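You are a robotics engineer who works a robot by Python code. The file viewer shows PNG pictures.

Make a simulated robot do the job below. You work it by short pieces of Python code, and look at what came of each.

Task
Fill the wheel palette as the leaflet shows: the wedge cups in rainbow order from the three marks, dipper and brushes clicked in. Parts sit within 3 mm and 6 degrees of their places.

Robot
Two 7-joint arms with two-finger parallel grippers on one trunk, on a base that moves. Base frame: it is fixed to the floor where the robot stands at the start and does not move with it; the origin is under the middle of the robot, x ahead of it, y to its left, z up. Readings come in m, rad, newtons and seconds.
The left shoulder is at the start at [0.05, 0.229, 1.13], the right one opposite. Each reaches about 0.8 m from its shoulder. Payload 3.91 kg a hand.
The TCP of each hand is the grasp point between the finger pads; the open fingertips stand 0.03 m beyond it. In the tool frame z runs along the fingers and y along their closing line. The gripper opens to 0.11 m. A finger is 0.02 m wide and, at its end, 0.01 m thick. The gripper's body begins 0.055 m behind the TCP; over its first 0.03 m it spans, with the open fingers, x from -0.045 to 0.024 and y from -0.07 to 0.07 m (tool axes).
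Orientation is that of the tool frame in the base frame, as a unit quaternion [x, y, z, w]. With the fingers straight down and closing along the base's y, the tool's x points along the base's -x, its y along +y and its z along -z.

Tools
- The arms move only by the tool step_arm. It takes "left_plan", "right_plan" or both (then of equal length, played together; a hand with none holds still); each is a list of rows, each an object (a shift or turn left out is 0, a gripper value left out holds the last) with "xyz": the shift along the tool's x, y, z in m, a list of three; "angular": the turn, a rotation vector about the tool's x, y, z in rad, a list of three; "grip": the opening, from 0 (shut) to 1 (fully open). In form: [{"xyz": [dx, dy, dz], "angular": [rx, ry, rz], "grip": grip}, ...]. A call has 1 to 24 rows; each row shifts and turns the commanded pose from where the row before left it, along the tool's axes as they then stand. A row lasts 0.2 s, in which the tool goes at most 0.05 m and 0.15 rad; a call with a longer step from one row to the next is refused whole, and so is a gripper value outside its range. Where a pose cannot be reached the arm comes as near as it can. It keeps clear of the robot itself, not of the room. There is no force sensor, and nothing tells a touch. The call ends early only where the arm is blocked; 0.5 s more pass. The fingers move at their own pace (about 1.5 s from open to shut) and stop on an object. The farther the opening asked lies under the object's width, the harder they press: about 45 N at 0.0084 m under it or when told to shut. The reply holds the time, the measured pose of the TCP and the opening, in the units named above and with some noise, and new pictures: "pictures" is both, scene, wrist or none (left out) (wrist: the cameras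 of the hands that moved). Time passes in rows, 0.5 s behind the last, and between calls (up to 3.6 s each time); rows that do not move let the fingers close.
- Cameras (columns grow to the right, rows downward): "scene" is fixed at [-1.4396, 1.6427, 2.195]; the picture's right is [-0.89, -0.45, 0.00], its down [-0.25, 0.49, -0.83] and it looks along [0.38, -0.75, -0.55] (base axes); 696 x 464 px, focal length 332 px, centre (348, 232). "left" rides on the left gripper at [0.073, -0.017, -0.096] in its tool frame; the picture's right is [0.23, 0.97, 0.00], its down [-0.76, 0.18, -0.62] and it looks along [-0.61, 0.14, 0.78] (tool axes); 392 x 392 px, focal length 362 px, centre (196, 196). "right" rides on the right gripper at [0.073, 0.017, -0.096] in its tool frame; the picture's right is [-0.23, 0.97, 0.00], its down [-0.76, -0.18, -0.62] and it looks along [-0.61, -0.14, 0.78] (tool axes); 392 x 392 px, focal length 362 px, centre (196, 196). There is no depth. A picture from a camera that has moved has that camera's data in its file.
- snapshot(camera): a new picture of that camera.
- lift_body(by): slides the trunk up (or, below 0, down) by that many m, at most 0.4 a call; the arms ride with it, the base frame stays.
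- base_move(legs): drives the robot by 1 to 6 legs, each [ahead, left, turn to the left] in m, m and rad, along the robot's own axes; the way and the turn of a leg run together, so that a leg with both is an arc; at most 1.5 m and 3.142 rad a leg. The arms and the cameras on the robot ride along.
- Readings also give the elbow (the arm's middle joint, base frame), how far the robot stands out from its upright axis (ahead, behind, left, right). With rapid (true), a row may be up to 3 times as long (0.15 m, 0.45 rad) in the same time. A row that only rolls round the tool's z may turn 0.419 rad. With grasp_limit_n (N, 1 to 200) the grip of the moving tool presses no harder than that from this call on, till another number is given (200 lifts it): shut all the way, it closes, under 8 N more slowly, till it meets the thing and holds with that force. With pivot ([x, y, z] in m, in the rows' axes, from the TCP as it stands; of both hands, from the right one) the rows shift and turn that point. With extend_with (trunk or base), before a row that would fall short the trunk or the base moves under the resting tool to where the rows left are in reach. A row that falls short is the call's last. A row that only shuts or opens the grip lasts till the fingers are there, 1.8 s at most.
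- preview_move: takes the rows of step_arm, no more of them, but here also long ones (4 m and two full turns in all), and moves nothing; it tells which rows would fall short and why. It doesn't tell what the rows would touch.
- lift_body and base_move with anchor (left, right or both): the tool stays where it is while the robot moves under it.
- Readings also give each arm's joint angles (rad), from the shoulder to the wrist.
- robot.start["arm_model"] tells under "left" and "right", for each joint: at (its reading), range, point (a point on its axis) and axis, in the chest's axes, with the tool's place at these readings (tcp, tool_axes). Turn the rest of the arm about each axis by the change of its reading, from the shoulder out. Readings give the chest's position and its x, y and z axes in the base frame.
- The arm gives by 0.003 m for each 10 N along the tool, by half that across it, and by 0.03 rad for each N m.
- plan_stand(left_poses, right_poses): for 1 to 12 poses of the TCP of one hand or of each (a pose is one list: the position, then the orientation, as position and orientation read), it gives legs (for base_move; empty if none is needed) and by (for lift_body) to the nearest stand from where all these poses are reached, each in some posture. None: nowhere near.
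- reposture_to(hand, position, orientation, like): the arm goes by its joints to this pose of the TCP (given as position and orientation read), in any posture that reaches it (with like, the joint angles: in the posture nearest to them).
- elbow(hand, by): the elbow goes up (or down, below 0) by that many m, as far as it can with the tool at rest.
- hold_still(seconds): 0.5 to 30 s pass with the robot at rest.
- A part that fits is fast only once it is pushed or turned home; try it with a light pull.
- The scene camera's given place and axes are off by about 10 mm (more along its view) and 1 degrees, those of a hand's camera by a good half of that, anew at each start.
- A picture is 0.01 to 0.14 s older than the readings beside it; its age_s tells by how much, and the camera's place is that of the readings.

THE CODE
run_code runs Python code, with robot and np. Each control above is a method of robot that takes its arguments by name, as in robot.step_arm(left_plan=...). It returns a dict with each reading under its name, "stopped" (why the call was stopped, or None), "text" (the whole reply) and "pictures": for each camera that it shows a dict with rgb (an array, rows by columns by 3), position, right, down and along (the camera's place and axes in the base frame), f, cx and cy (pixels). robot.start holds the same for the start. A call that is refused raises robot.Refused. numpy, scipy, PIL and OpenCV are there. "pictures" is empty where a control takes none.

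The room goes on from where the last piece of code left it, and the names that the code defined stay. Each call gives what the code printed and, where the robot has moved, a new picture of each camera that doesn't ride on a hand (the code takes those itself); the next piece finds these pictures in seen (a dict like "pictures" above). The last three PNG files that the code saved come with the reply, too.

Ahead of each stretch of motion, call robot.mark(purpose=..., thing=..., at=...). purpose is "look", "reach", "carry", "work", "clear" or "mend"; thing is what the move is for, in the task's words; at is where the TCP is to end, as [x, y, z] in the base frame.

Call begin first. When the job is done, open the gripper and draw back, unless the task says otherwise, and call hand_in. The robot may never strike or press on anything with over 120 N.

Request:
begin()

```text
The code runs in /workdir/runs/start0.
time_s: 0.0
left_position: [0.1085, 0.5838, 1.0595]
left_orientation: [0.0, 1.0, -0.001, 0.0]
left_grip_width: 0.1102
left_joint angles: [1.957, 0.372, 1.281, 1.934, -1.955, -1.573, -2.358]
left_elbow: [0.308, 0.3617, 1.241]
right_position: [0.353, -0.0234, 1.0627]
right_orientation: [0.0, 1.0, 0.001, -0.001]
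right_grip_width: 0.1101
right_joint angles: [1.723, 0.34, -1.325, 1.908, -1.332, 1.799, -1.527]
right_elbow: [0.345, -0.3126, 1.1797]
trunk travel left (down, up): [-0.35, 0.153]
robot x, y, heading: [0.0018, 0.0036, -0.001]
stands out: [0.41, 0.295, 0.655, 0.373]
chest position: [0.0, -0.0006, 1.1308]
chest axes: [[1.0, 0.0, 0.0], [0.0, 1.0, 0.0], [0.0, 0.0, 1.0]]
at 0 s; pictures: scene
```

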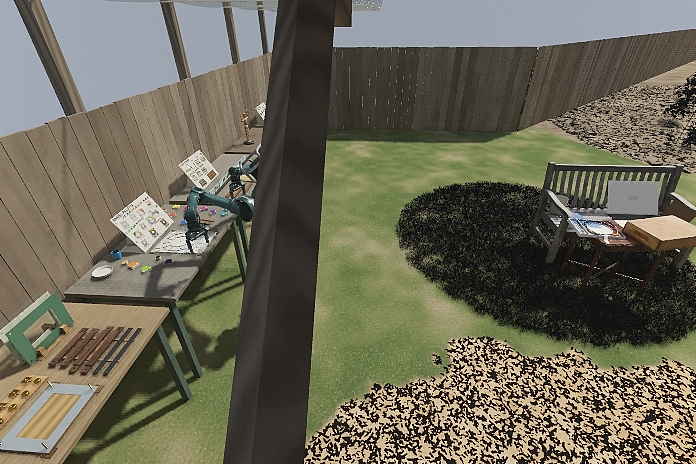

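```python
from PIL import Image
import json
print(robot.start.keys())
for k,v in robot.start.items():
    if k not in ('pictures','text'): print(k,v)
def save(p,name,s=2):
    im=Image.fromarray(p['rgb'].astype(np.uint8)); im=im.resize((int(im.width*s),int(im.height*s)),Image.LANCZOS); im.save(name)
P={}
for c in ['left','right','scene']:
    r=robot.snapshot(camera=c)
    p=r['pictures'][c];P[c]=p
    print(c,{k:v for k,v in p.items() if k!='rgb'})
save(P['left'],'l.png',2.5);save(P['right'],'r.png',2.5)
Image.fromarray(P['scene']['rgb']).crop((50,130,280,320)).resize((1380,1140),Image.LANCZOS).save('s.png')
```

```text
dict_keys(['stopped', 'text', 'time_s', 'left_position', 'left_orientation', 'left_grip_width', 'left_joint angles', 'left_elbow', 'right_position', 'right_orientation', 'right_grip_width', 'right_joint angles', 'right_elbow', 'trunk travel left (down, up)', 'robot x, y, heading', 'stands out', 'chest position', 'chest axes', 'pictures', 'arm_model'])
stopped None
time_s 0.0
left_position [0.1085, 0.5838, 1.0595]
left_orientation [0.0, 1.0, -0.001, 0.0]
left_grip_width 0.1102
left_joint angles [1.957, 0.372, 1.281, 1.934, -1.955, -1.573, -2.358]
left_elbow [0.308, 0.3617, 1.241]
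right_position [0.353, -0.0234, 1.0627]
right_orientation [0.0, 1.0, 0.001, -0.001]
right_grip_width 0.1101
right_joint angles [1.723, 0.34, -1.325, 1.908, -1.332, 1.799, -1.527]
right_elbow [0.345, -0.3126, 1.1797]
trunk travel left (down, up) [-0.35, 0.153]
robot x, y, heading [0.0018, 0.0036, -0.001]
stands out [0.41, 0.295, 0.655, 0.373]
chest position [0.0, -0.0006, 1.1308]
chest axes [[1.0, 0.0, 0.0], [0.0, 1.0, 0.0], [0.0, 0.0, 1.0]]
arm_model {'left': {'at': [1.95599, 0.37263, 1.28125, 1.93313, -1.95459, -1.57167, -2.35846], 'range': [[-1.15192, 2.96706], [-0.40143, 2.56563], [-2.56563, 2.56563], [0.03491, 2.51327], [-2.86234, 2.86234], [-2.00713, 2.00713], [-3.00197, 3.00197]], 'point': [[0.05, 0.1646, 0.0], [0.05, 0.229, 0.0], [0.1303, 0.2629, 0.0325], [0.309, 0.3597, 0.1111], [0.254, 0.4406, 0.1187], [0.1095, 0.5845, 0.1189], [0.1095, 0.5845, 0.0639]], 'axis': [[0.0, -1.0, 0.0], [-0.3757, 0.0, 0.9268], [-0.8632, -0.364, -0.3499], [-0.2637, -0.266, 0.9272], [0.7086, -0.7056, -0.0009], [0.7056, 0.7086, 0.0001], [-0.0001, -0.0001, 1.0]], 'slides': [False, False, False, False, False, False, False], 'tcp': [0.1095, 0.5845, -0.0711], 'tool_axes': [[-1.0, 0.0001, -0.0001], [0.0001, 1.0, 0.0001], [0.0001, 0.0001, -1.0]]}, 'right': {'at': [1.72229, 0.34051, -1.32401, 1.90799, -1.33221, 1.79891, -1.52804], 'range': [[-1.15192, 2.96706], [-0.40143, 2.56563], [-2.56563, 2.56563], [0.03491, 2.51327], [-2.86234, 2.86234], [-2.00713, 2.00713], [-3.00197, 3.00197]], 'point': [[0.05, -0.1646, 0.0], [0.05, -0.229, 0.0], [0.1367, -0.2601, 0.0132], [0.3445, -0.3143, 0.0499], [0.3601, -0.2211, 0.0763], [0.3517, -0.0226, 0.1226], [0.3517, -0.0226, 0.0676]], 'axis': [[0.0, -1.0, 0.0], [0.1509, 0.0, -0.9886], [0.9318, -0.334, 0.1422], [-0.227, -0.2303, 0.9463], [-0.0409, 0.973, 0.227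], [-0.9991, -0.042, -0.0001], [0.0, 0.0008, -1.0]], 'slides': [False, False, False, False, False, False, False], 'tcp': [0.3517, -0.0224, -0.0674], 'tool_axes': [[-1.0, 0.0008, 0.0], [0.0008, 1.0, 0.0008], [0.0, 0.0008, -1.0]]}}
left {'position': array([0.0368, 0.5659, 1.1528]), 'right': array([-2.266e-01,  9.740e-01, -7.000e-04]), 'down': array([0.7619, 0.1777, 0.623 ]), 'along': array([ 0.6068,  0.1407, -0.7823]), 'f': 362.0, 'cx': 196.0, 'cy': 196.0, 'age_s': 0.106}
right {'position': array([ 0.2792, -0.0063,  1.1575]), 'right': array([0.228 , 0.9737, 0.0013]), 'down': array([ 0.7615, -0.1792,  0.6228]), 'along': array([ 0.6066, -0.1411, -0.7824]), 'f': 362.0, 'cx': 196.0, 'cy': 196.0, 'age_s': 0.102}
scene {'position': array([-1.4396,  1.6427,  2.195 ]), 'right': array([-0.8923, -0.4514,  0.    ]), 'down': array([-0.2484,  0.4911, -0.835 ]), 'along': array([ 0.3769, -0.7451, -0.5503]), 'f': 332.4, 'cx': 348.0, 'cy': 232.0, 'age_s': 0.111}
at 0 s; pictures: l.png, r.png, s.png
```

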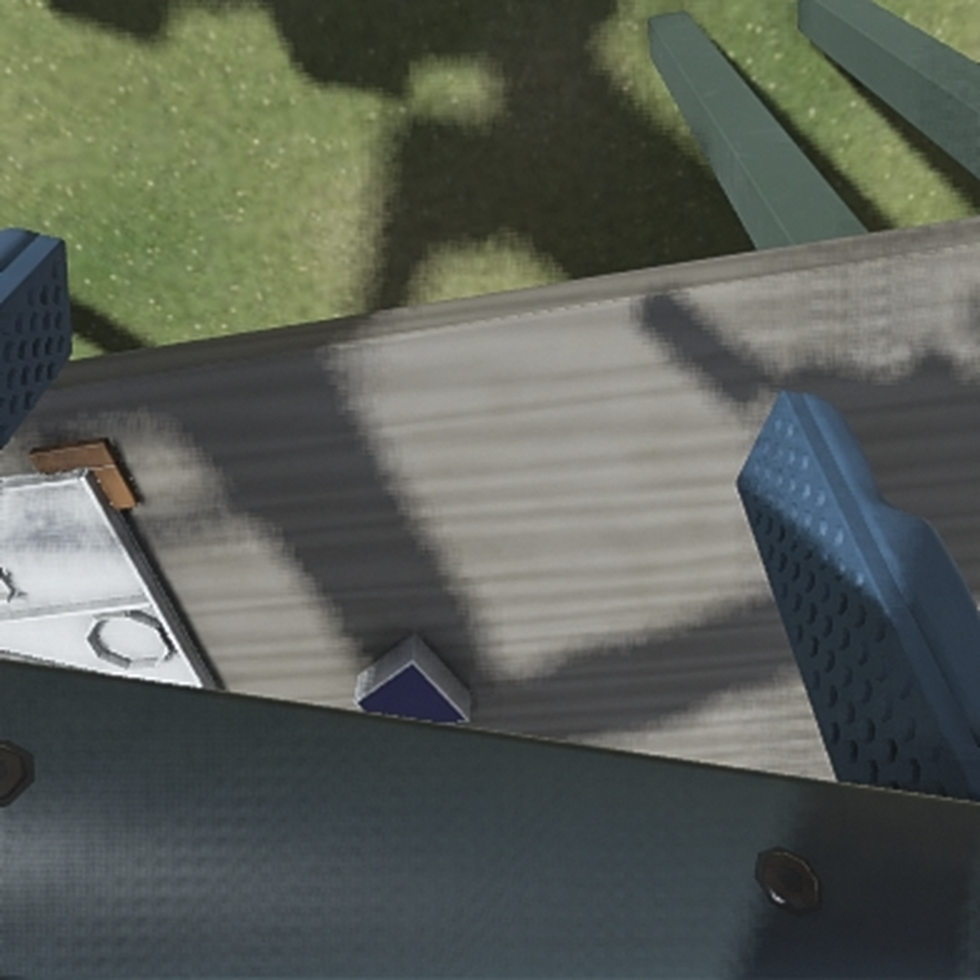

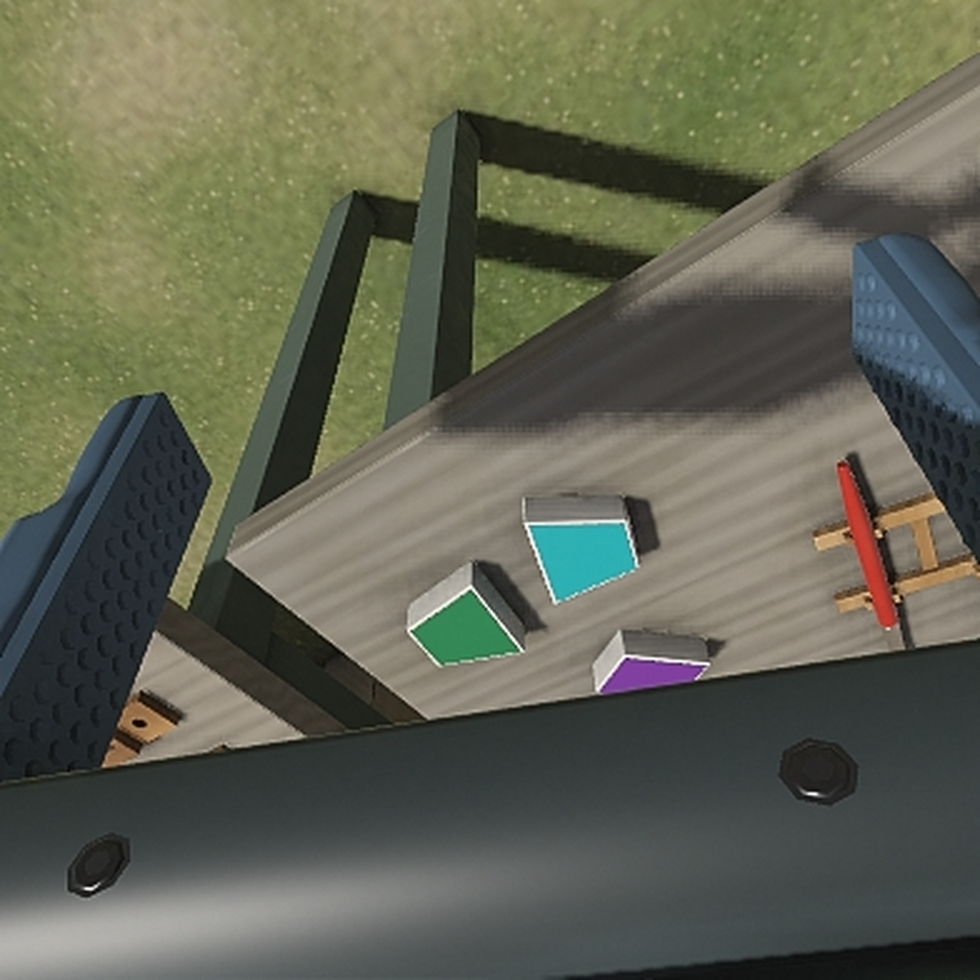

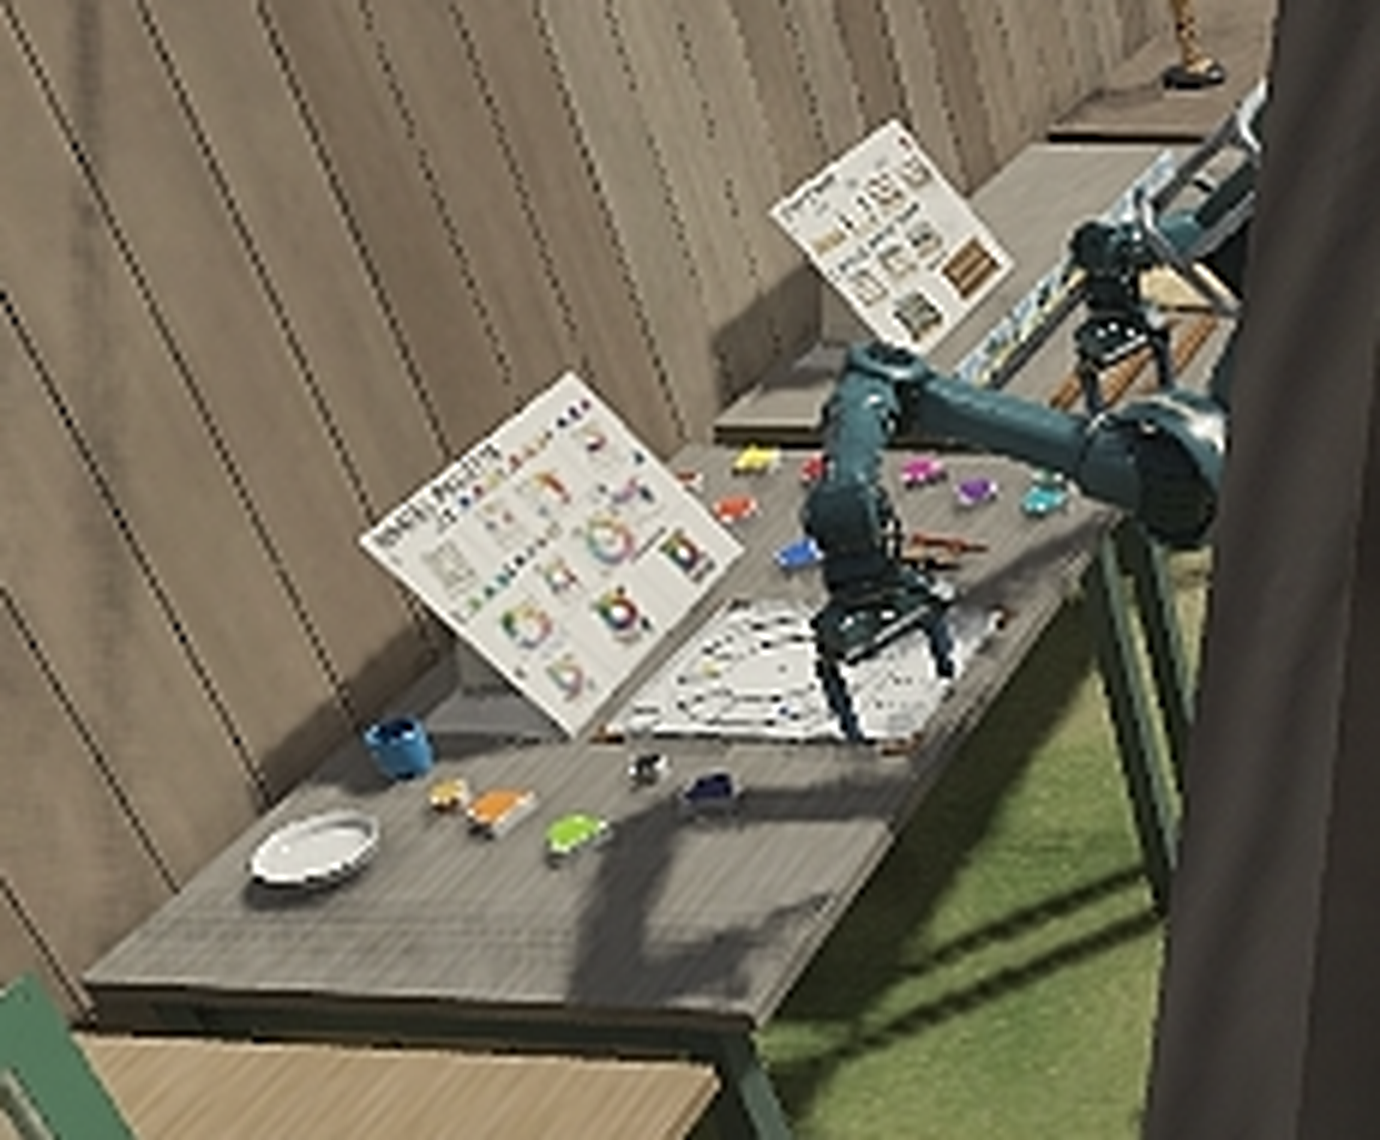

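```python
def ray(p,u,v):
    d=p['along']+p['right']*(u-p['cx'])/p['f']+p['down']*(v-p['cy'])/p['f']
    return p['position'],d/np.linalg.norm(d)
def tri(rs):
    A=np.zeros((3,3));b=np.zeros(3)
    for o,d in rs:
        M=np.eye(3)-np.outer(d,d);A+=M;b+=M@o
    x=np.linalg.solve(A,b)
    return x,[np.linalg.norm((np.eye(3)-np.outer(d,d))@(x-o)) for o,d in rs]
def onz(p,u,v,z):
    o,d=ray(p,u,v);return o+d*(z-o[2])/d[2]
def proj(p,X):
    d=np.asarray(X)-p['position'];z=d@p['along']
    return np.stack([p['cx']+p['f']*(d@p['right'])/z,p['cy']+p['f']*(d@p['down'])/z],-1)
np.set_printoptions(precision=4,suppress=True,linewidth=150)
S=P['scene']
sc=lambda u,v:(u/6+50,v/6+130)
print(tri([ray(S,*sc(1045,495)),ray(P['right'],585/2.5,555/2.5)]))
print(tri([ray(S,*sc(975,487)),ray(P['right'],650/2.5,685/2.5)]))
print(tri([ray(S,*sc(712,785)),ray(P['left'],415/2.5,710/2.5)]))
print(tri([ray(S,*sc(900,748)),ray(P['left'],105/2.5,450/2.5)]))
for z in (0.72,0.76,0.8):
  print(z)
  for n,uv in dict(FL=(755,1015),BL=(85,975),BR=(690,440),FR=(1125,510),palFL=(900,748),palBL=(600,738),palBR=(740,600),palFR=(1005,610),leafBL=(572,738),leafBR=(742,548)).items():
    print(n,onz(S,*sc(*uv),z))
```

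```text
(array([ 0.5808, -0.0346,  0.8123]), [np.float64(0.014738542858615396), np.float64(0.014738542858615403)])
(array([ 0.687 , -0.0123,  0.8125]), [np.float64(0.015134014292360823), np.float64(0.015134014292361197)])
(array([0.4404, 0.6179, 0.8172]), [np.float64(0.017093953959775796), np.float64(0.01709395395977554)])
(array([0.3734, 0.4224, 0.7431]), [np.float64(0.0021336662823592616), np.float64(0.002133666282359217)])
0.72
FL [0.1787 0.7974 0.72  ]
BL [0.8573 1.0751 0.72  ]
BR [ 1.3038 -0.0193  0.72  ]
FR [ 0.5545 -0.1594  0.72  ]
palFL [0.3998 0.4024 0.72  ]
palBL [0.7439 0.5538 0.72  ]
palBR [0.8523 0.2608 0.72  ]
palFR [0.5132 0.1169 0.72  ]
leafBL [0.7745 0.5693 0.72  ]
leafBR [0.9634 0.166  0.72  ]
0.76
FL [0.1348 0.8203 0.76  ]
BL [0.795  1.0904 0.76  ]
BR [1.2294 0.0257 0.76  ]
FR [ 0.5004 -0.1105  0.76  ]
palFL [0.3499 0.436  0.76  ]
palBL [0.6847 0.5833 0.76  ]
palBR [0.7902 0.2983 0.76  ]
palFR [0.4603 0.1583 0.76  ]
leafBL [0.7145 0.5984 0.76  ]
leafBR [0.8982 0.206  0.76  ]
0.8
FL [0.0909 0.8432 0.8   ]
BL [0.7328 1.1058 0.8   ]
BR [1.155  0.0708 0.8   ]
FR [ 0.4463 -0.0616  0.8   ]
palFL [0.3    0.4696 0.8   ]
palBL [0.6255 0.6129 0.8   ]
palBR [0.728  0.3358 0.8   ]
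palFR [0.4073 0.1997 0.8   ]
leafBL [0.6544 0.6275 0.8   ]
leafBR [0.833  0.2461 0.8   ]
at 0 s; pictures: none, as the robot has not moved
```

```python
L,R=P['left'],P['right']
for z in (0.72,0.74,0.76,0.78,0.8):
    a=[onz(L,u/2.5,v/2.5,z) for u,v in [(335,348),(975,252)]]
    b=[onz(R,u/2.5,v/2.5,z) for u,v in [(228,557),(975,88)]]
    d=a[1]-b[0];d/=np.linalg.norm(d);n=np.array([d[1],-d[0],0])
    print(z,np.degrees(np.arctan2(n[1],n[0])),[round(x@n,4) for x in a+b],a,b)
# denoised scene picture
acc=[robot.snapshot(camera='scene')['pictures']['scene']['rgb'].astype(float) for i in range(8)]
m=np.mean(acc,0)
Image.fromarray(m.astype(np.uint8)).crop((100,185,180,260)).resize((1280,1200),Image.BICUBIC).save('s.png')
Image.fromarray(m.astype(np.uint8)).crop((140,190,250,270)).resize((1320,960),Image.BICUBIC).save('s2.png')
```

```text
0.72 22.746781323466383 [np.float64(0.4811), np.float64(0.4818), np.float64(0.4818), np.float64(0.4775)] [array([0.2955, 0.5393, 0.72  ]), array([0.1671, 0.8475, 0.72  ])] [array([ 0.6337, -0.2654,  0.72  ]), array([0.4406, 0.184 , 0.72  ])]
0.74 22.757410106988356 [np.float64(0.4706), np.float64(0.4714), np.float64(0.4714), np.float64(0.4673)] [array([0.2836, 0.5406, 0.74  ]), array([0.1611, 0.8345, 0.74  ])] [array([ 0.6175, -0.2535,  0.74  ]), array([0.4333, 0.1753, 0.74  ])]
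0.76 22.76853414229131 [np.float64(0.4601), np.float64(0.4609), np.float64(0.4609), np.float64(0.4572)] [array([0.2716, 0.5418, 0.76  ]), array([0.1551, 0.8215, 0.76  ])] [array([ 0.6013, -0.2417,  0.76  ]), array([0.4259, 0.1666, 0.76  ])]
0.78 22.78018886878903 [np.float64(0.4497), np.float64(0.4505), np.float64(0.4505), np.float64(0.447)] [array([0.2597, 0.543 , 0.78  ]), array([0.1491, 0.8085, 0.78  ])] [array([ 0.5851, -0.2299,  0.78  ]), array([0.4185, 0.1579, 0.78  ])]
0.8 22.792413189743513 [np.float64(0.4392), np.float64(0.44), np.float64(0.44), np.float64(0.4368)] [array([0.2477, 0.5442, 0.8   ]), array([0.143 , 0.7955, 0.8   ])] [array([ 0.5689, -0.218 ,  0.8   ]), array([0.4111, 0.1492, 0.8   ])]
at 0 s; pictures: s.png, s2.png
```

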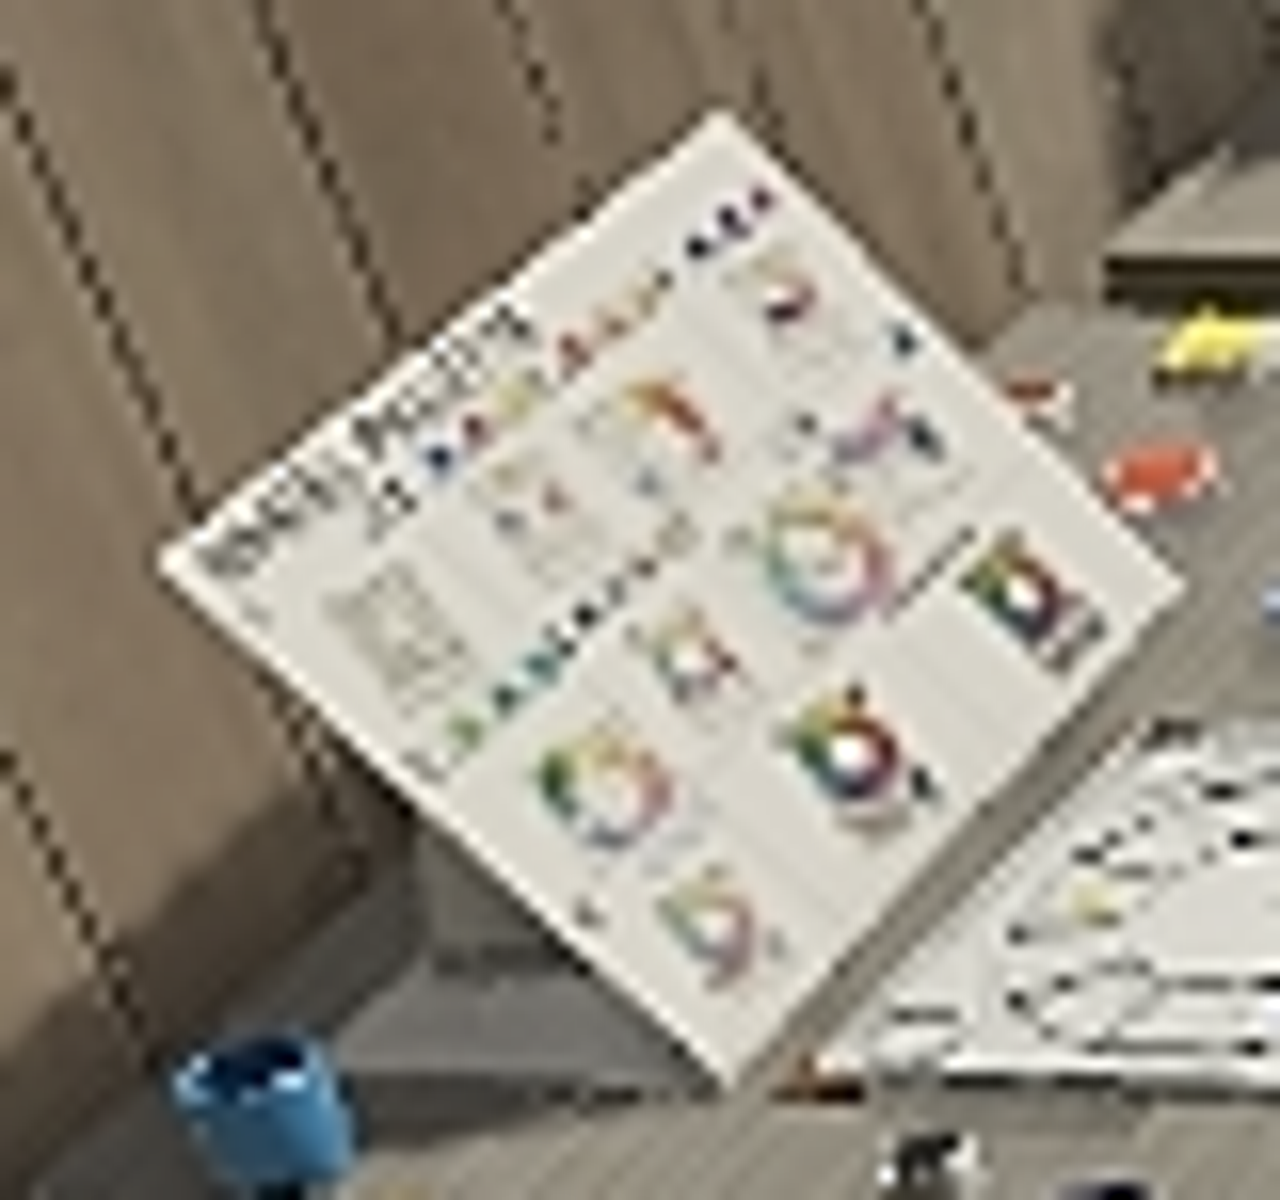

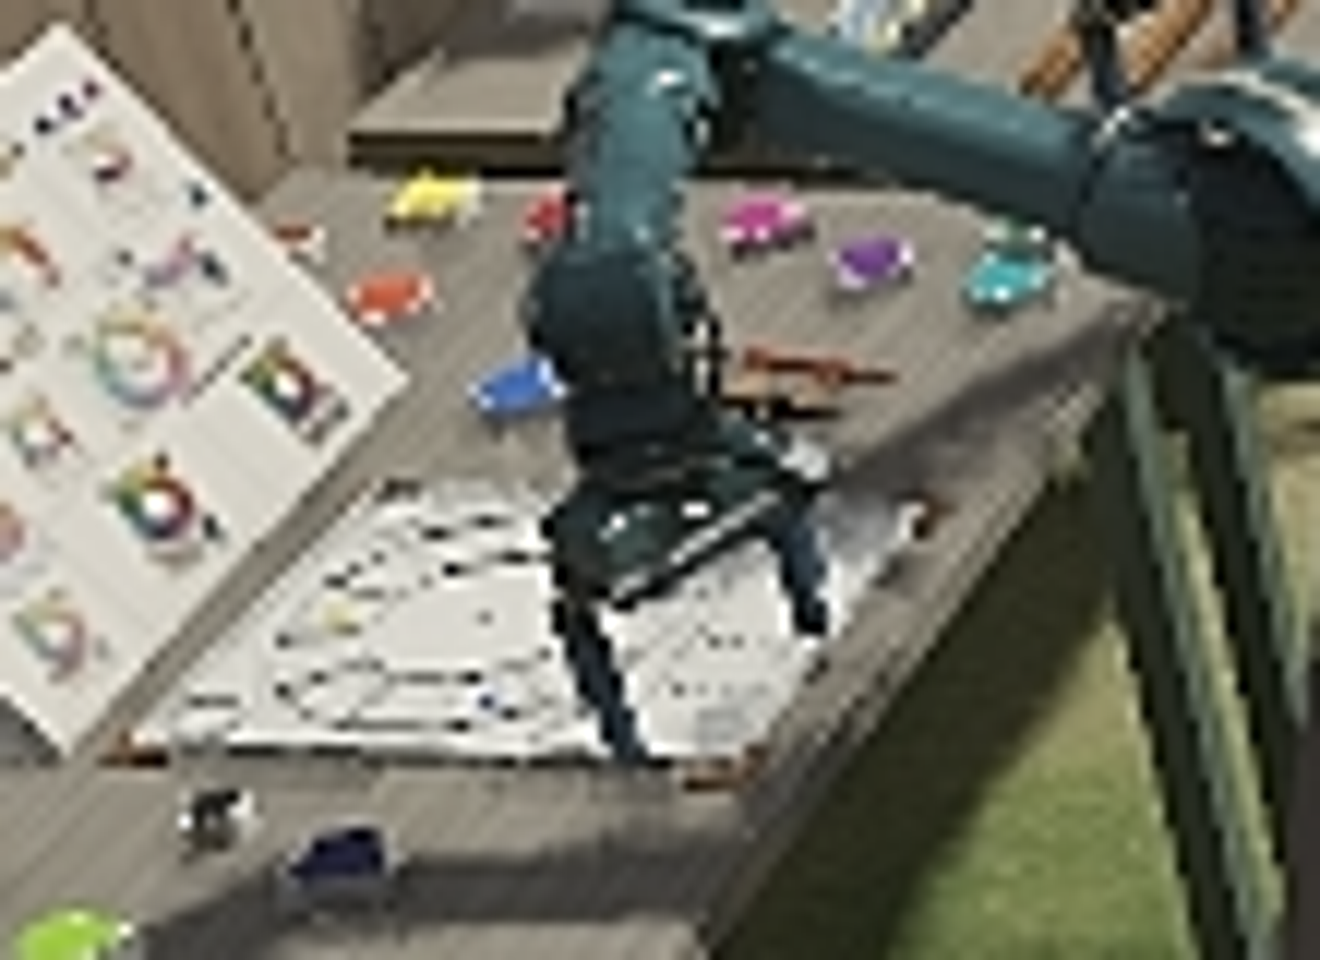

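```python
from scipy.spatial.transform import Rotation as Rot
from scipy.optimize import least_squares
sc2=lambda u,v:(u/12+140,v/12+190)
known=[((0.1085,0.5838+0.06,1.03),sc2(635,765)),((0.1085,0.5838-0.06,1.03),sc2(815,635)),((0.353,-0.0234+0.06,1.033),sc2(1108,110))]
for X,uv in known: print(proj(S,X),uv)
def corr(p,w,t=np.zeros(3)):
    Rm=Rot.from_rotvec(w).as_matrix();q=dict(p)
    for k in('right','down','along'):q[k]=Rm@p[k]
    q['position']=p['position']+t;return q
pairs=[(R,(585/2.5,555/2.5),sc2(1008,278)),(R,(650/2.5,685/2.5),sc2(872,258)),(L,(415/2.5,710/2.5),sc2(340,852)),(R,(467/2.5,628/2.5),sc2(1013,238)),(R,(845/2.5,463/2.5),sc2(895,378))]
def res(x):
    q=corr(S,x[:3]);r=[]
    for X,uv in known:r+=list(proj(q,X)-uv)
    for c,uv,s in pairs[:4]: r+=list(proj(q,onz(c,*uv,x[3]))-s)
    r+=list(proj(q,onz(L,105/2.5,440/2.5,x[3]-0.012))-sc2(745,775))
    return np.array(r+list(x[:3]/0.017))
o=least_squares(res,[0,0,0,0.78]);print(o.x,o.fun)
S2=corr(S,o.x[:3]);zc=o.x[3]
th=np.radians(22.75);n_=np.array([np.cos(th),np.sin(th),0]);t_=np.array([-np.sin(th),np.cos(th),0])
items=dict(yellow=sc2(432,195),red=sc2(555,213),sienna=sc2(295,237),verm=sc2(390,293),blue=sc2(520,385),magenta=sc2(762,217),purple=sc2(872,258),cyan=sc2(1008,278),green=sc2(1013,238),navy=sc2(340,852),black=sc2(218,805),lime=sc(575,828),orange=sc(500,803),ochre=sc(448,790),mug=sc(398,765),plate=sc(315,850),wheel=sc2(487,617),palFL=sc2(745,775),palBL=sc2(125,750),palBR=sc2(395,485),palFR=sc2(930,510),leafBL=sc2(65,755),leafBR=sc2(408,380),tFL=sc(755,1015),tBL=sc(85,975))
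for k,uv in items.items():
    X=onz(S2,*uv,zc);print(k,X,round(X@n_,3),round(X@t_,3))
```

```text
[190.9105 248.489 ] (192.91666666666666, 253.75)
[206.4824 238.2555] (207.91666666666669, 242.91666666666666)
[232.2663 197.094 ] (232.33333333333331, 199.16666666666666)
[ 0.0027 -0.0176 -0.0072  0.8413] [-0.3892 -0.6251 -0.0212 -0.293   0.6154  1.9008 -1.0406 -0.0434 -0.49    0.0815 -0.2135  0.1157  1.0589 -1.1573  0.4682 -0.0658  0.1607 -1.0341
 -0.426 ]
yellow [1.0335 0.0524 0.8413] 0.973 -0.351
red [0.9297 0.0341 0.8413] 0.871 -0.328
sienna [1.0709 0.1374 0.8413] 1.041 -0.287
verm [0.9414 0.1646 0.8413] 0.932 -0.212
blue [0.7578 0.2138 0.8413] 0.782 -0.096
magenta [ 0.789  -0.0241  0.8413] 0.718 -0.327
purple [ 0.6722 -0.013   0.8413] 0.615 -0.272
cyan [ 0.5645 -0.0318  0.8413] 0.508 -0.248
green [ 0.6026 -0.0763  0.8413] 0.526 -0.303
navy [0.4369 0.6153 0.8413] 0.641 0.398
black [0.5374 0.615  0.8413] 0.733 0.359
lime [0.508  0.73   0.8413] 0.751 0.477
orange [0.6238 0.7366 0.8413] 0.86 0.438
ochre [0.699  0.7465 0.8413] 0.933 0.418
mug [0.7954 0.7413 0.8413] 1.02 0.376
plate [0.7305 0.8758 0.8413] 1.012 0.525
wheel [0.553  0.416  0.8413] 0.671 0.17
palFL [0.2858 0.4658 0.8413] 0.444 0.319
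palBL [0.6331 0.6023 0.8413] 0.817 0.311
palBR [0.73   0.3357 0.8413] 0.803 0.027
palFR [0.3953 0.2122 0.8413] 0.447 0.043
leafBL [0.6606 0.6205 0.8413] 0.849 0.317
leafBR [0.8318 0.241  0.8413] 0.86 -0.099
tFL [0.0909 0.8455 0.8413] 0.411 0.745
tBL [0.746  1.0956 0.8413] 1.112 0.722
at 0 s; pictures: none, as the robot has not moved
```

```python
def TN(n,t,z): return n*n_+t*t_+np.array([0,0,z])
def Rdown(yaw,tilt=0):
    # yaw: direction in which the camera looks (tool -x), tilt: fingers lean that way
    return Rot.from_euler('z',yaw)*Rot.from_euler('y',-tilt)*Rot.from_quat([0,1,0,0])
def pose(X,Rr): return [float(v) for v in X]+[float(v) for v in Rr.as_quat()]
for name,lp,rp in [
 ('wheel both',[pose(TN(0.78,0.17,0.86),Rdown(th))],[pose(TN(0.78,0.17,0.86),Rdown(th))]),
 ('yellow',None,[pose(TN(0.97,-0.35,0.86),Rdown(th))]),
 ('yellow tilt',None,[pose(TN(0.97,-0.35,0.86),Rdown(th,0.5))]),
 ('yellow+wheel',None,[pose(TN(0.97,-0.35,0.86),Rdown(th)),pose(TN(0.78,0.17,0.86),Rdown(th))]),
 ('sienna',None,[pose(TN(1.04,-0.29,0.86),Rdown(th))]),
 ('orange',[pose(TN(0.86,0.44,0.86),Rdown(th)),pose(TN(0.78,0.17,0.86),Rdown(th))],None),
 ('far',None,[pose(TN(1.3,0.1,1.2),Rdown(th))]),
 ]:
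    kw={}
    if lp:kw['left_poses']=lp
    if rp:kw['right_poses']=rp
    try:
        r=robot.plan_stand(**kw);print(name,r)
    except Exception as e:print(name,e)
print(proj(S2,[[0,0,0],[0.3,0,0],[0,0.3,0],[-.3,0,0],[0,-.3,0],[0,0,1.13]]))
Image.fromarray(m.astype(np.uint8)).crop((160,130,380,400)).resize((880,1080),Image.BICUBIC).save('s.png')
```

```text
wheel both {'stopped': None, 'text': 'legs: [[0.15, 0.375, 0.0], [0.0, 0.0, 0.262]]\nby: -0.1', 'legs': [[0.15, 0.375, 0.0], [0.0, 0.0, 0.262]], 'by': -0.1, 'pictures': {}}
yellow {'stopped': None, 'text': 'legs: [[0.225, 0.0, 0.0], [0.0, 0.0, 1.571]]\nby: -0.1', 'legs': [[0.225, 0.0, 0.0], [0.0, 0.0, 1.571]], 'by': -0.1, 'pictures': {}}
yellow tilt {'stopped': None, 'text': 'legs: [[0.225, 0.0, 0.0], [0.0, 0.0, 1.047]]\nby: -0.1', 'legs': [[0.225, 0.0, 0.0], [0.0, 0.0, 1.047]], 'by': -0.1, 'pictures': {}}
yellow+wheel {'stopped': None, 'text': 'legs: [[0.225, 0.0, 0.0], [0.0, 0.0, 1.571]]\nby: -0.1', 'legs': [[0.225, 0.0, 0.0], [0.0, 0.0, 1.571]], 'by': -0.1, 'pictures': {}}
sienna {'stopped': None, 'text': 'legs: None\nby: None', 'legs': None, 'by': None, 'pictures': {}}
orange {'stopped': None, 'text': 'legs: [[0.15, 0.225, 0.0], [0.0, 0.0, -0.262]]\nby: 0.0', 'legs': [[0.15, 0.225, 0.0], [0.0, 0.0, -0.262]], 'by': 0.0, 'pictures': {}}
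far {'stopped': None, 'text': 'legs: None\nby: None', 'legs': None, 'by': None, 'pictures': {}}
[[289.7394 309.6621]
 [262.9714 299.3511]
 [268.8519 333.9519]
 [318.6492 320.798 ]
 [307.7007 288.7752]
 [271.7899 196.4023]]
at 0 s; pictures: scene, s.png
```

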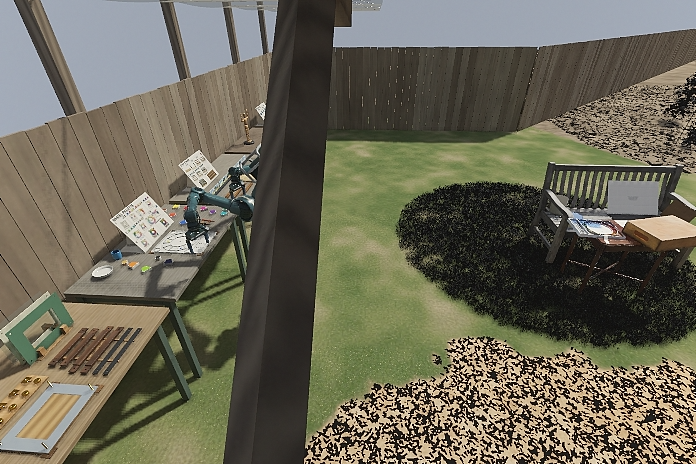

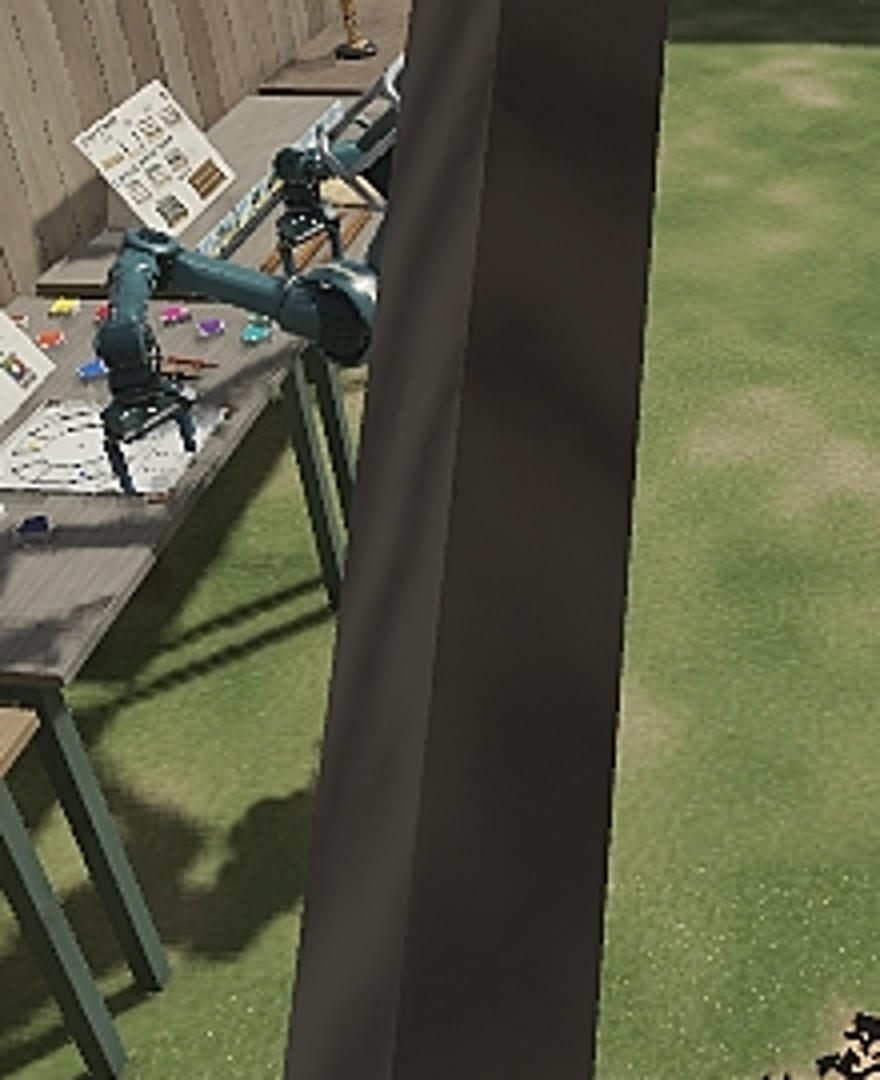

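```python
import time
t0=time.time()
for t in (0.0,0.17,0.3):
  for n in (0.8,0.85,0.9,0.95):
    r=robot.plan_stand(left_poses=[pose(TN(n,t+0.15,0.9),Rdown(th))],right_poses=[pose(TN(n,t-0.15,0.9),Rdown(th))])
    if r['legs']:
        a=np.array(r['legs']).sum(0);X=np.array([a[0],a[1],0]);print(t,n,r['legs'],r['by'],'n,t,head',round(X@n_,3),round(X@t_,3),round(a[2]-th,2))
    else: print(t,n,r['legs'])
print(time.time()-t0)
```

```text
0.0 0.8 [[0.225, 0.15, 0.0], [0.0, 0.0, 0.262]] 0.0 n,t,head 0.266 0.051 -0.14
0.0 0.85 [[0.225, 0.15, 0.0], [0.0, 0.0, 0.262]] 0.0 n,t,head 0.266 0.051 -0.14
0.0 0.9 None
0.0 0.95 None
0.17 0.8 [[0.15, 0.375, 0.0], [0.0, 0.0, 0.262]] 0.0 n,t,head 0.283 0.288 -0.14
0.17 0.85 [[0.15, 0.375, 0.0], [0.0, 0.0, 0.262]] 0.0 n,t,head 0.283 0.288 -0.14
0.17 0.9 None
0.17 0.95 None
0.3 0.8 [[0.15, 0.375, 0.0], [0.0, 0.0, 0.262]] 0.0 n,t,head 0.283 0.288 -0.14
0.3 0.85 [[0.15, 0.375, 0.0], [0.0, 0.0, 0.262]] 0.0 n,t,head 0.283 0.288 -0.14
0.3 0.9 None
0.3 0.95 None
2.5936038494110107
at 0 s; pictures: scene
```

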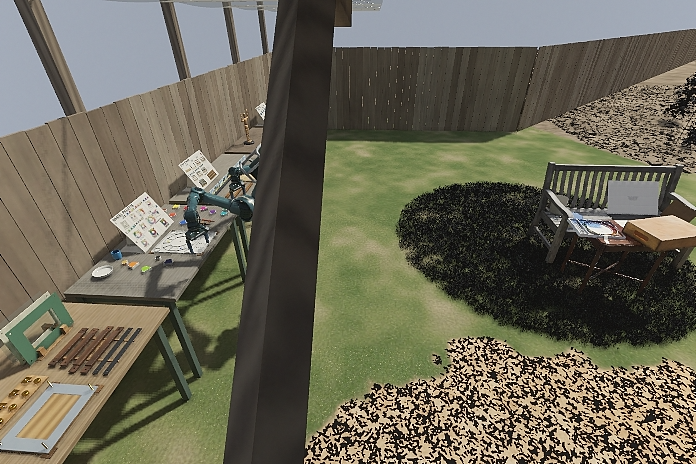

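```python
def leg_to(cur,X,hd):
    d=np.array(X[:2])-np.array(cur[:2]);a=hd-cur[2]
    c,s=np.cos(cur[2]),np.sin(cur[2]);d=np.array([c*d[0]+s*d[1],-s*d[0]+c*d[1]])
    if abs(a)>1e-4:
        V=np.array([[np.sin(a)/a,-(1-np.cos(a))/a],[(1-np.cos(a))/a,np.sin(a)/a]]);d=np.linalg.solve(V,d)
    return [float(d[0]),float(d[1]),float(a)]
X=TN(0.25,0.08,0);lg=leg_to(robot.start['robot x, y, heading'],X,th);print(X,lg)
robot.mark(purpose='reach',thing='wheel palette',at=[float(v) for v in TN(0.6,0.06,1.06)])
st=robot.base_move(legs=[lg]);print(st['text'])
def snap(c,n=1):
    ps=[robot.snapshot(camera=c)['pictures'][c] for i in range(n)]
    p=dict(ps[-1]);p['rgb']=np.mean([q['rgb'] for q in ps],0)
    for k in('position','right','down','along'):p[k]=np.mean([q[k] for q in ps],0)
    return p
P['l1']=snap('left',3);P['r1']=snap('right',3)
save(P['l1'],'l.png',2.5);save(P['r1'],'r.png',2.5)
```

```text
[0.1996 0.1705 0.    ] [0.22827814864302837, 0.12550206965016755, 0.39806240482870997]
time_s: 2.2
left_position: [0.0741, 0.7481, 1.0581]
left_orientation: [-0.195, 0.981, 0.0, 0.001]
left_grip_width: 0.1102
left_joint angles: [1.957, 0.374, 1.281, 1.934, -1.955, -1.571, -2.358]
left_elbow: [0.3421, 0.6167, 1.2395]
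right_position: [0.531, 0.2826, 1.0627]
right_orientation: [-0.196, 0.981, 0.0, 0.0]
right_grip_width: 0.1101
right_joint angles: [1.723, 0.34, -1.325, 1.908, -1.332, 1.799, -1.527]
right_elbow: [0.6386, 0.0096, 1.1802]
trunk travel left (down, up): [-0.35, 0.153]
robot x, y, heading: [0.2007, 0.1639, 0.392]
stands out: [0.41, 0.295, 0.655, 0.373]
chest position: [0.1989, 0.1676, 1.1293]
chest axes: [[0.923, 0.3848, -0.0002], [-0.3848, 0.923, -0.0001], [0.0001, 0.0002, 1.0]]
at 2 s; pictures: scene, l.png, r.png
```

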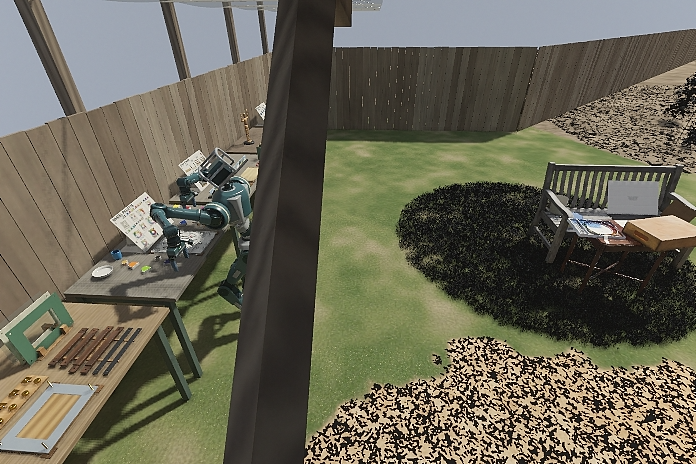

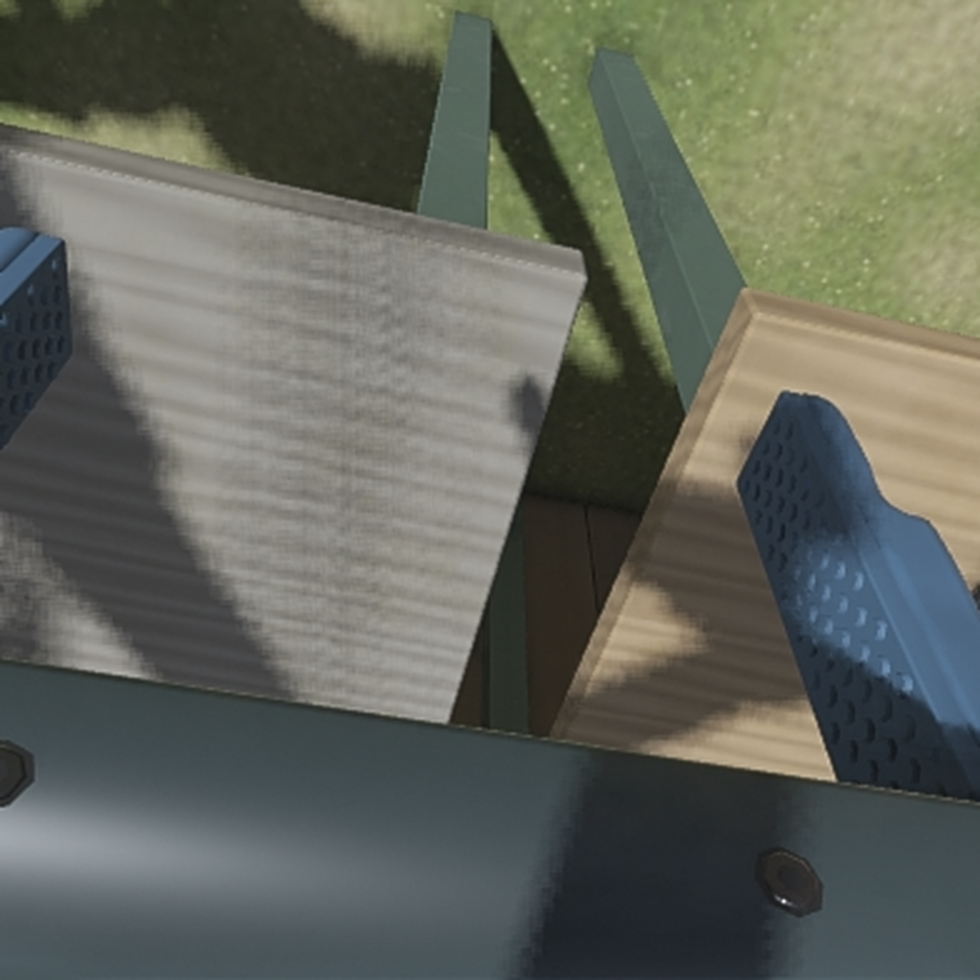

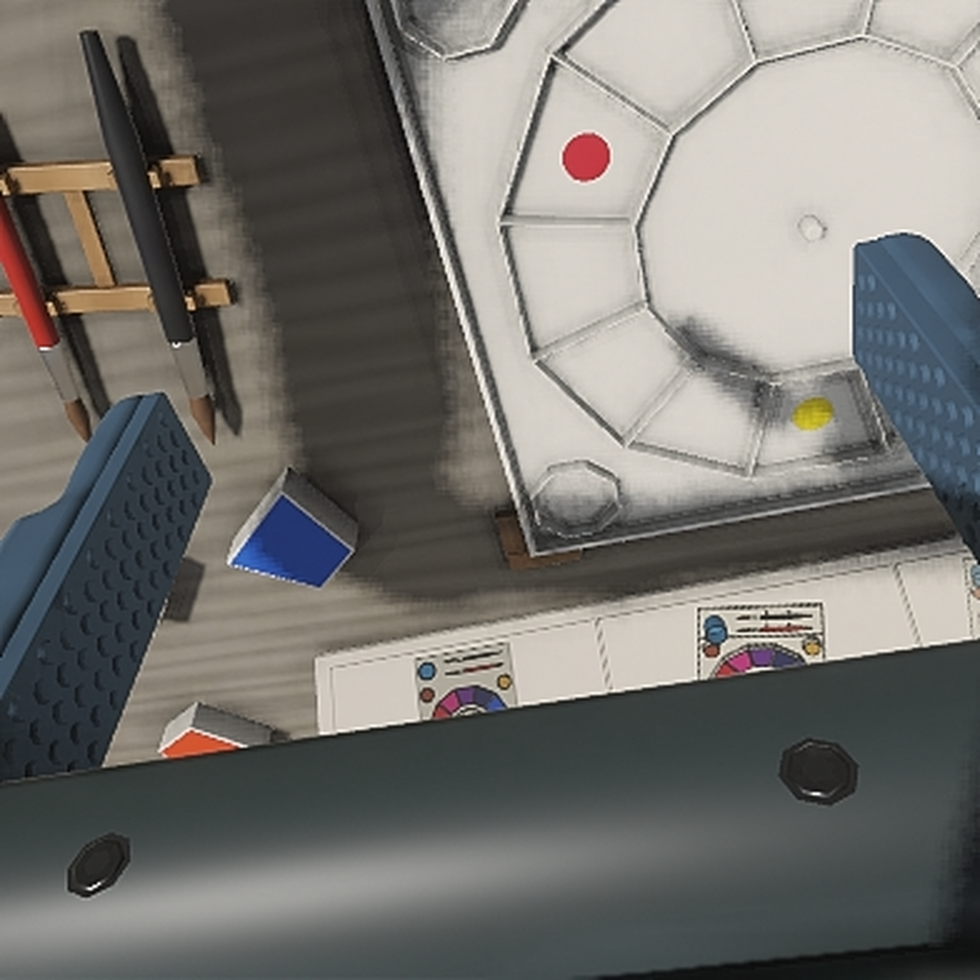

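```python
l1,r1=P['l1'],P['r1']
def NT(X): X=np.asarray(X);return np.stack([X@n_,X@t_,X[...,2]],-1)
for z in (0.78,0.8,0.82,0.84):
    a=[onz(L,u/2.5,v/2.5,z) for u,v in [(335,348),(975,252)]]+[onz(l1,u/2.5,v/2.5,z) for u,v in [(5,149),(585,278)]]
    print(z,NT(np.array(a))[:,:2].ravel())
s16=lambda u,v:(u/16+100,v/16+185)
for z in (0.81,0.83):
  print('leaf BR',NT(onz(r1,315/2.5,657/2.5,z)),NT(onz(r1,965/2.5,540/2.5,z)),'wheel',NT(onz(r1,812/2.5,228/2.5,z)),'blue',NT(onz(r1,293/2.5,545/2.5,z+0.02)))
for uv,t in [((162,565),0.317),((720,112),-0.1),((730,1090),0.317),((1183,587),-0.1)]:
    o,d=ray(S2,*s16(*uv));k=(t-o@t_)/(d@t_);print(NT(o+k*d))
print(tri([ray(R,880/2.5,625/2.5),ray(r1,48/2.5,347/2.5)]))
```

```text
0.78 [0.4495 0.4004 0.4501 0.688  0.446  0.4813 0.4475 0.7263]
0.8 [0.4389 0.4061 0.4395 0.6783 0.4373 0.4901 0.4388 0.7219]
0.82 [0.4284 0.4119 0.4289 0.6686 0.4286 0.4989 0.43   0.7175]
0.84 [0.4178 0.4176 0.4184 0.6589 0.4199 0.5077 0.4213 0.7131]
leaf BR [ 0.8931 -0.1182  0.81  ] [0.8851 0.2377 0.81  ] wheel [0.6965 0.1639 0.81  ] blue [ 0.7923 -0.0891  0.83  ]
leaf BR [ 0.872  -0.1072  0.83  ] [0.8644 0.2281 0.83  ] wheel [0.6867 0.1586 0.83  ] blue [ 0.7761 -0.0792  0.85  ]
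[0.9942 0.317  1.1017]
[ 1.007  -0.1     1.1007]
[0.8481 0.317  0.8397]
[ 0.8613 -0.1     0.8407]
(array([0.6783, 0.117 , 0.8205]), [np.float64(0.0008609230305984336), np.float64(0.0008609230305984457)])
at 2 s; pictures: none, as the robot has not moved
```

```python
from scipy.spatial.transform import Slerp
CAM={'left':dict(t=np.array([0.073,-0.017,-0.096])),'right':dict(t=np.array([0.073,0.017,-0.096]))}
for h,p in(('left',L),('right',R)):
    Rt=Rot.from_quat(robot.start[h+'_orientation']).as_matrix()
    M=Rt.T@np.stack([p['right'],p['down'],p['along']],1)
    print(h,M,Rt.T@(p['position']-robot.start[h+'_position']))
# nominal mount: camera looks at the TCP
for h in CAM:
    t=CAM[h]['t'];s=1 if h=='left' else -1
    al=np.array([-0.6066,0.141*s,0.7824]);al/=np.linalg.norm(al)
    ri=np.array([0.2264*s,0.974,0]);ri-=al*(ri@al);ri/=np.linalg.norm(ri)
    CAM[h]['R']=np.stack([ri,np.cross(al,ri),al],1);print(CAM[h]['R'])
def cur(h,s=None):
    s=s or st
    return np.array(s[h+'_position'],float),Rot.from_quat(s[h+'_orientation'])
def cam2tool(h,C,target,v=140,roll=0):
    f=target-C;f/=np.linalg.norm(f)
    ri=np.cross([0,0,1],f);ri/=np.linalg.norm(ri)
    dn=np.cross(f,ri)
    Rc=np.stack([ri,dn,f],1)@Rot.from_euler('x',np.arctan((v-196)/362)).as_matrix()@Rot.from_euler('z',roll).as_matrix()
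    Rt=Rc@CAM[h]['R'].T
    return C-Rt@CAM[h]['t'],Rot.from_matrix(Rt)
def path_poses(p0,R0,wps,n=None,vmax=0.045,wmax=0.135,blend=0.04):
    # polyline through waypoints (pos,Rot), corners rounded, eased at both ends
    Ps=[np.array(p0)]+[np.array(w[0],float) for w in wps];Rs=[R0]+[w[1] for w in wps]
    c=[max(np.linalg.norm(Ps[i+1]-Ps[i])/vmax,(Rs[i].inv()*Rs[i+1]).magnitude()/wmax,1e-3) for i in range(len(wps))]
    T=np.concatenate([[0],np.cumsum(c)]);sl=Slerp(T,Rot.concatenate(Rs));Pa=np.array(Ps)
    tot=T[-1]
    if n is None: n=max(1,int(np.ceil(tot+(1.0 if tot>1.5 else 0))))
    w=np.ones(n)
    if n>=3: w[0]=0.6;w[-1]=0.4
    s=np.cumsum(w)/w.sum()*tot;s[-1]=tot
    out=[]
    for x in s:
        b=min(blend/vmax,x,tot-x) if blend else 0
        xs=np.clip(x+np.linspace(-b,b,9),0,tot)
        pp=np.stack([np.interp(xs,T,Pa[:,k]) for k in range(3)],1).mean(0)
        out.append((pp,sl(min(x,tot))))
    return out
def rows_from(p0,R0,poses,grip=None):
    rows=[];p,Rr=np.array(p0),R0
    for i,(q,Q) in enumerate(poses):
        r={'xyz':[float(v) for v in Rr.inv().apply(q-p)],'angular':[float(v) for v in (Rr.inv()*Q).as_rotvec()]}
        if grip is not None and i==0:r['grip']=float(grip)
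        rows.append(r);p,Rr=q,Q
    return rows
CMD={h:cur(h) for h in('left','right')}
def plan(goals,grips={},**kw):
    n=max(len(path_poses(*CMD[h],w,**kw)) for h,w in goals.items())
    return {h+'_plan':rows_from(*CMD[h],path_poses(*CMD[h],w,n=n,**kw),grips.get(h)) for h,w in goals.items()}
def brief(s,hs=('left','right')):
    for h in hs:
        p,Rr=cur(h,s);print(h,'NT',NT(p),'err',(p-CMD[h][0])*1000,'rot err',np.degrees((Rr*CMD[h][1].inv()).as_rotvec()).round(2),'w',s[h+'_grip_width'],'j',s[h+'_joint angles'],'elb',NT(np.array(s[h+'_elbow'])))
    print('t',s['time_s'],'stopped',s['stopped'],'chest z',s['chest position'][2])
def go(goals,grips={},extra={},**kw):
    global st
    pl=plan(goals,grips,**kw);n=len(next(iter(pl.values())))
    for i in range(0,n,24):
        st=robot.step_arm(**{k:v[i:i+24] for k,v in pl.items()},**extra)
        if st['stopped']:break
    for h,w in goals.items():CMD[h]=(np.array(w[-1][0],float),w[-1][1])
    brief(st,list(goals))
    if st['stopped']:
        print(st['text'])
        for h in goals:CMD[h]=cur(h)
        raise RuntimeError('stopped')
    return st
def prev(goals,**kw):
    pl=plan(goals,**kw);print(len(next(iter(pl.values()))),'rows');print(robot.preview_move(**{k:v[:24] for k,v in pl.items()})['text'])
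gr=cam2tool('right',TN(0.64,-0.04,1.125),TN(0.94,0.02,0.96))
gl=cam2tool('left',TN(0.645,0.28,1.125),TN(0.94,0.20,0.96))
print(NT(gr[0]),NT(gl[0]))
prev({'left':[gl],'right':[gr]})
```

```text
left [[ 0.2266 -0.7619 -0.6068]
 [ 0.974   0.1765  0.1423]
 [-0.0012 -0.6234  0.782 ]] [ 0.0717 -0.0181 -0.0933]
right [[-0.228  -0.7603 -0.6082]
 [ 0.9737 -0.178  -0.1427]
 [ 0.0002 -0.6247  0.7809]] [ 0.074   0.0173 -0.0946]
[[ 0.2264 -0.7621 -0.6066]
 [ 0.974   0.1771  0.141 ]
 [ 0.     -0.6228  0.7824]]
[[-0.2264 -0.7621 -0.6066]
 [ 0.974  -0.1771 -0.141 ]
 [-0.     -0.6228  0.7824]]
[ 0.7522 -0.0176  1.0832] [0.7554 0.2501 1.0831]
14 rows
left hand would fall short: row 7, 8, 9, 10, 11, 12, 13, 14 (row 7: joint 2, 6 at its end (1 is at the shoulder); short by 0.012 m and 0.017 rad; another posture of the arm reaches the last pose; with extend_with the robot looks for a place from which the rows are in reach)
at 2 s; pictures: scene
```

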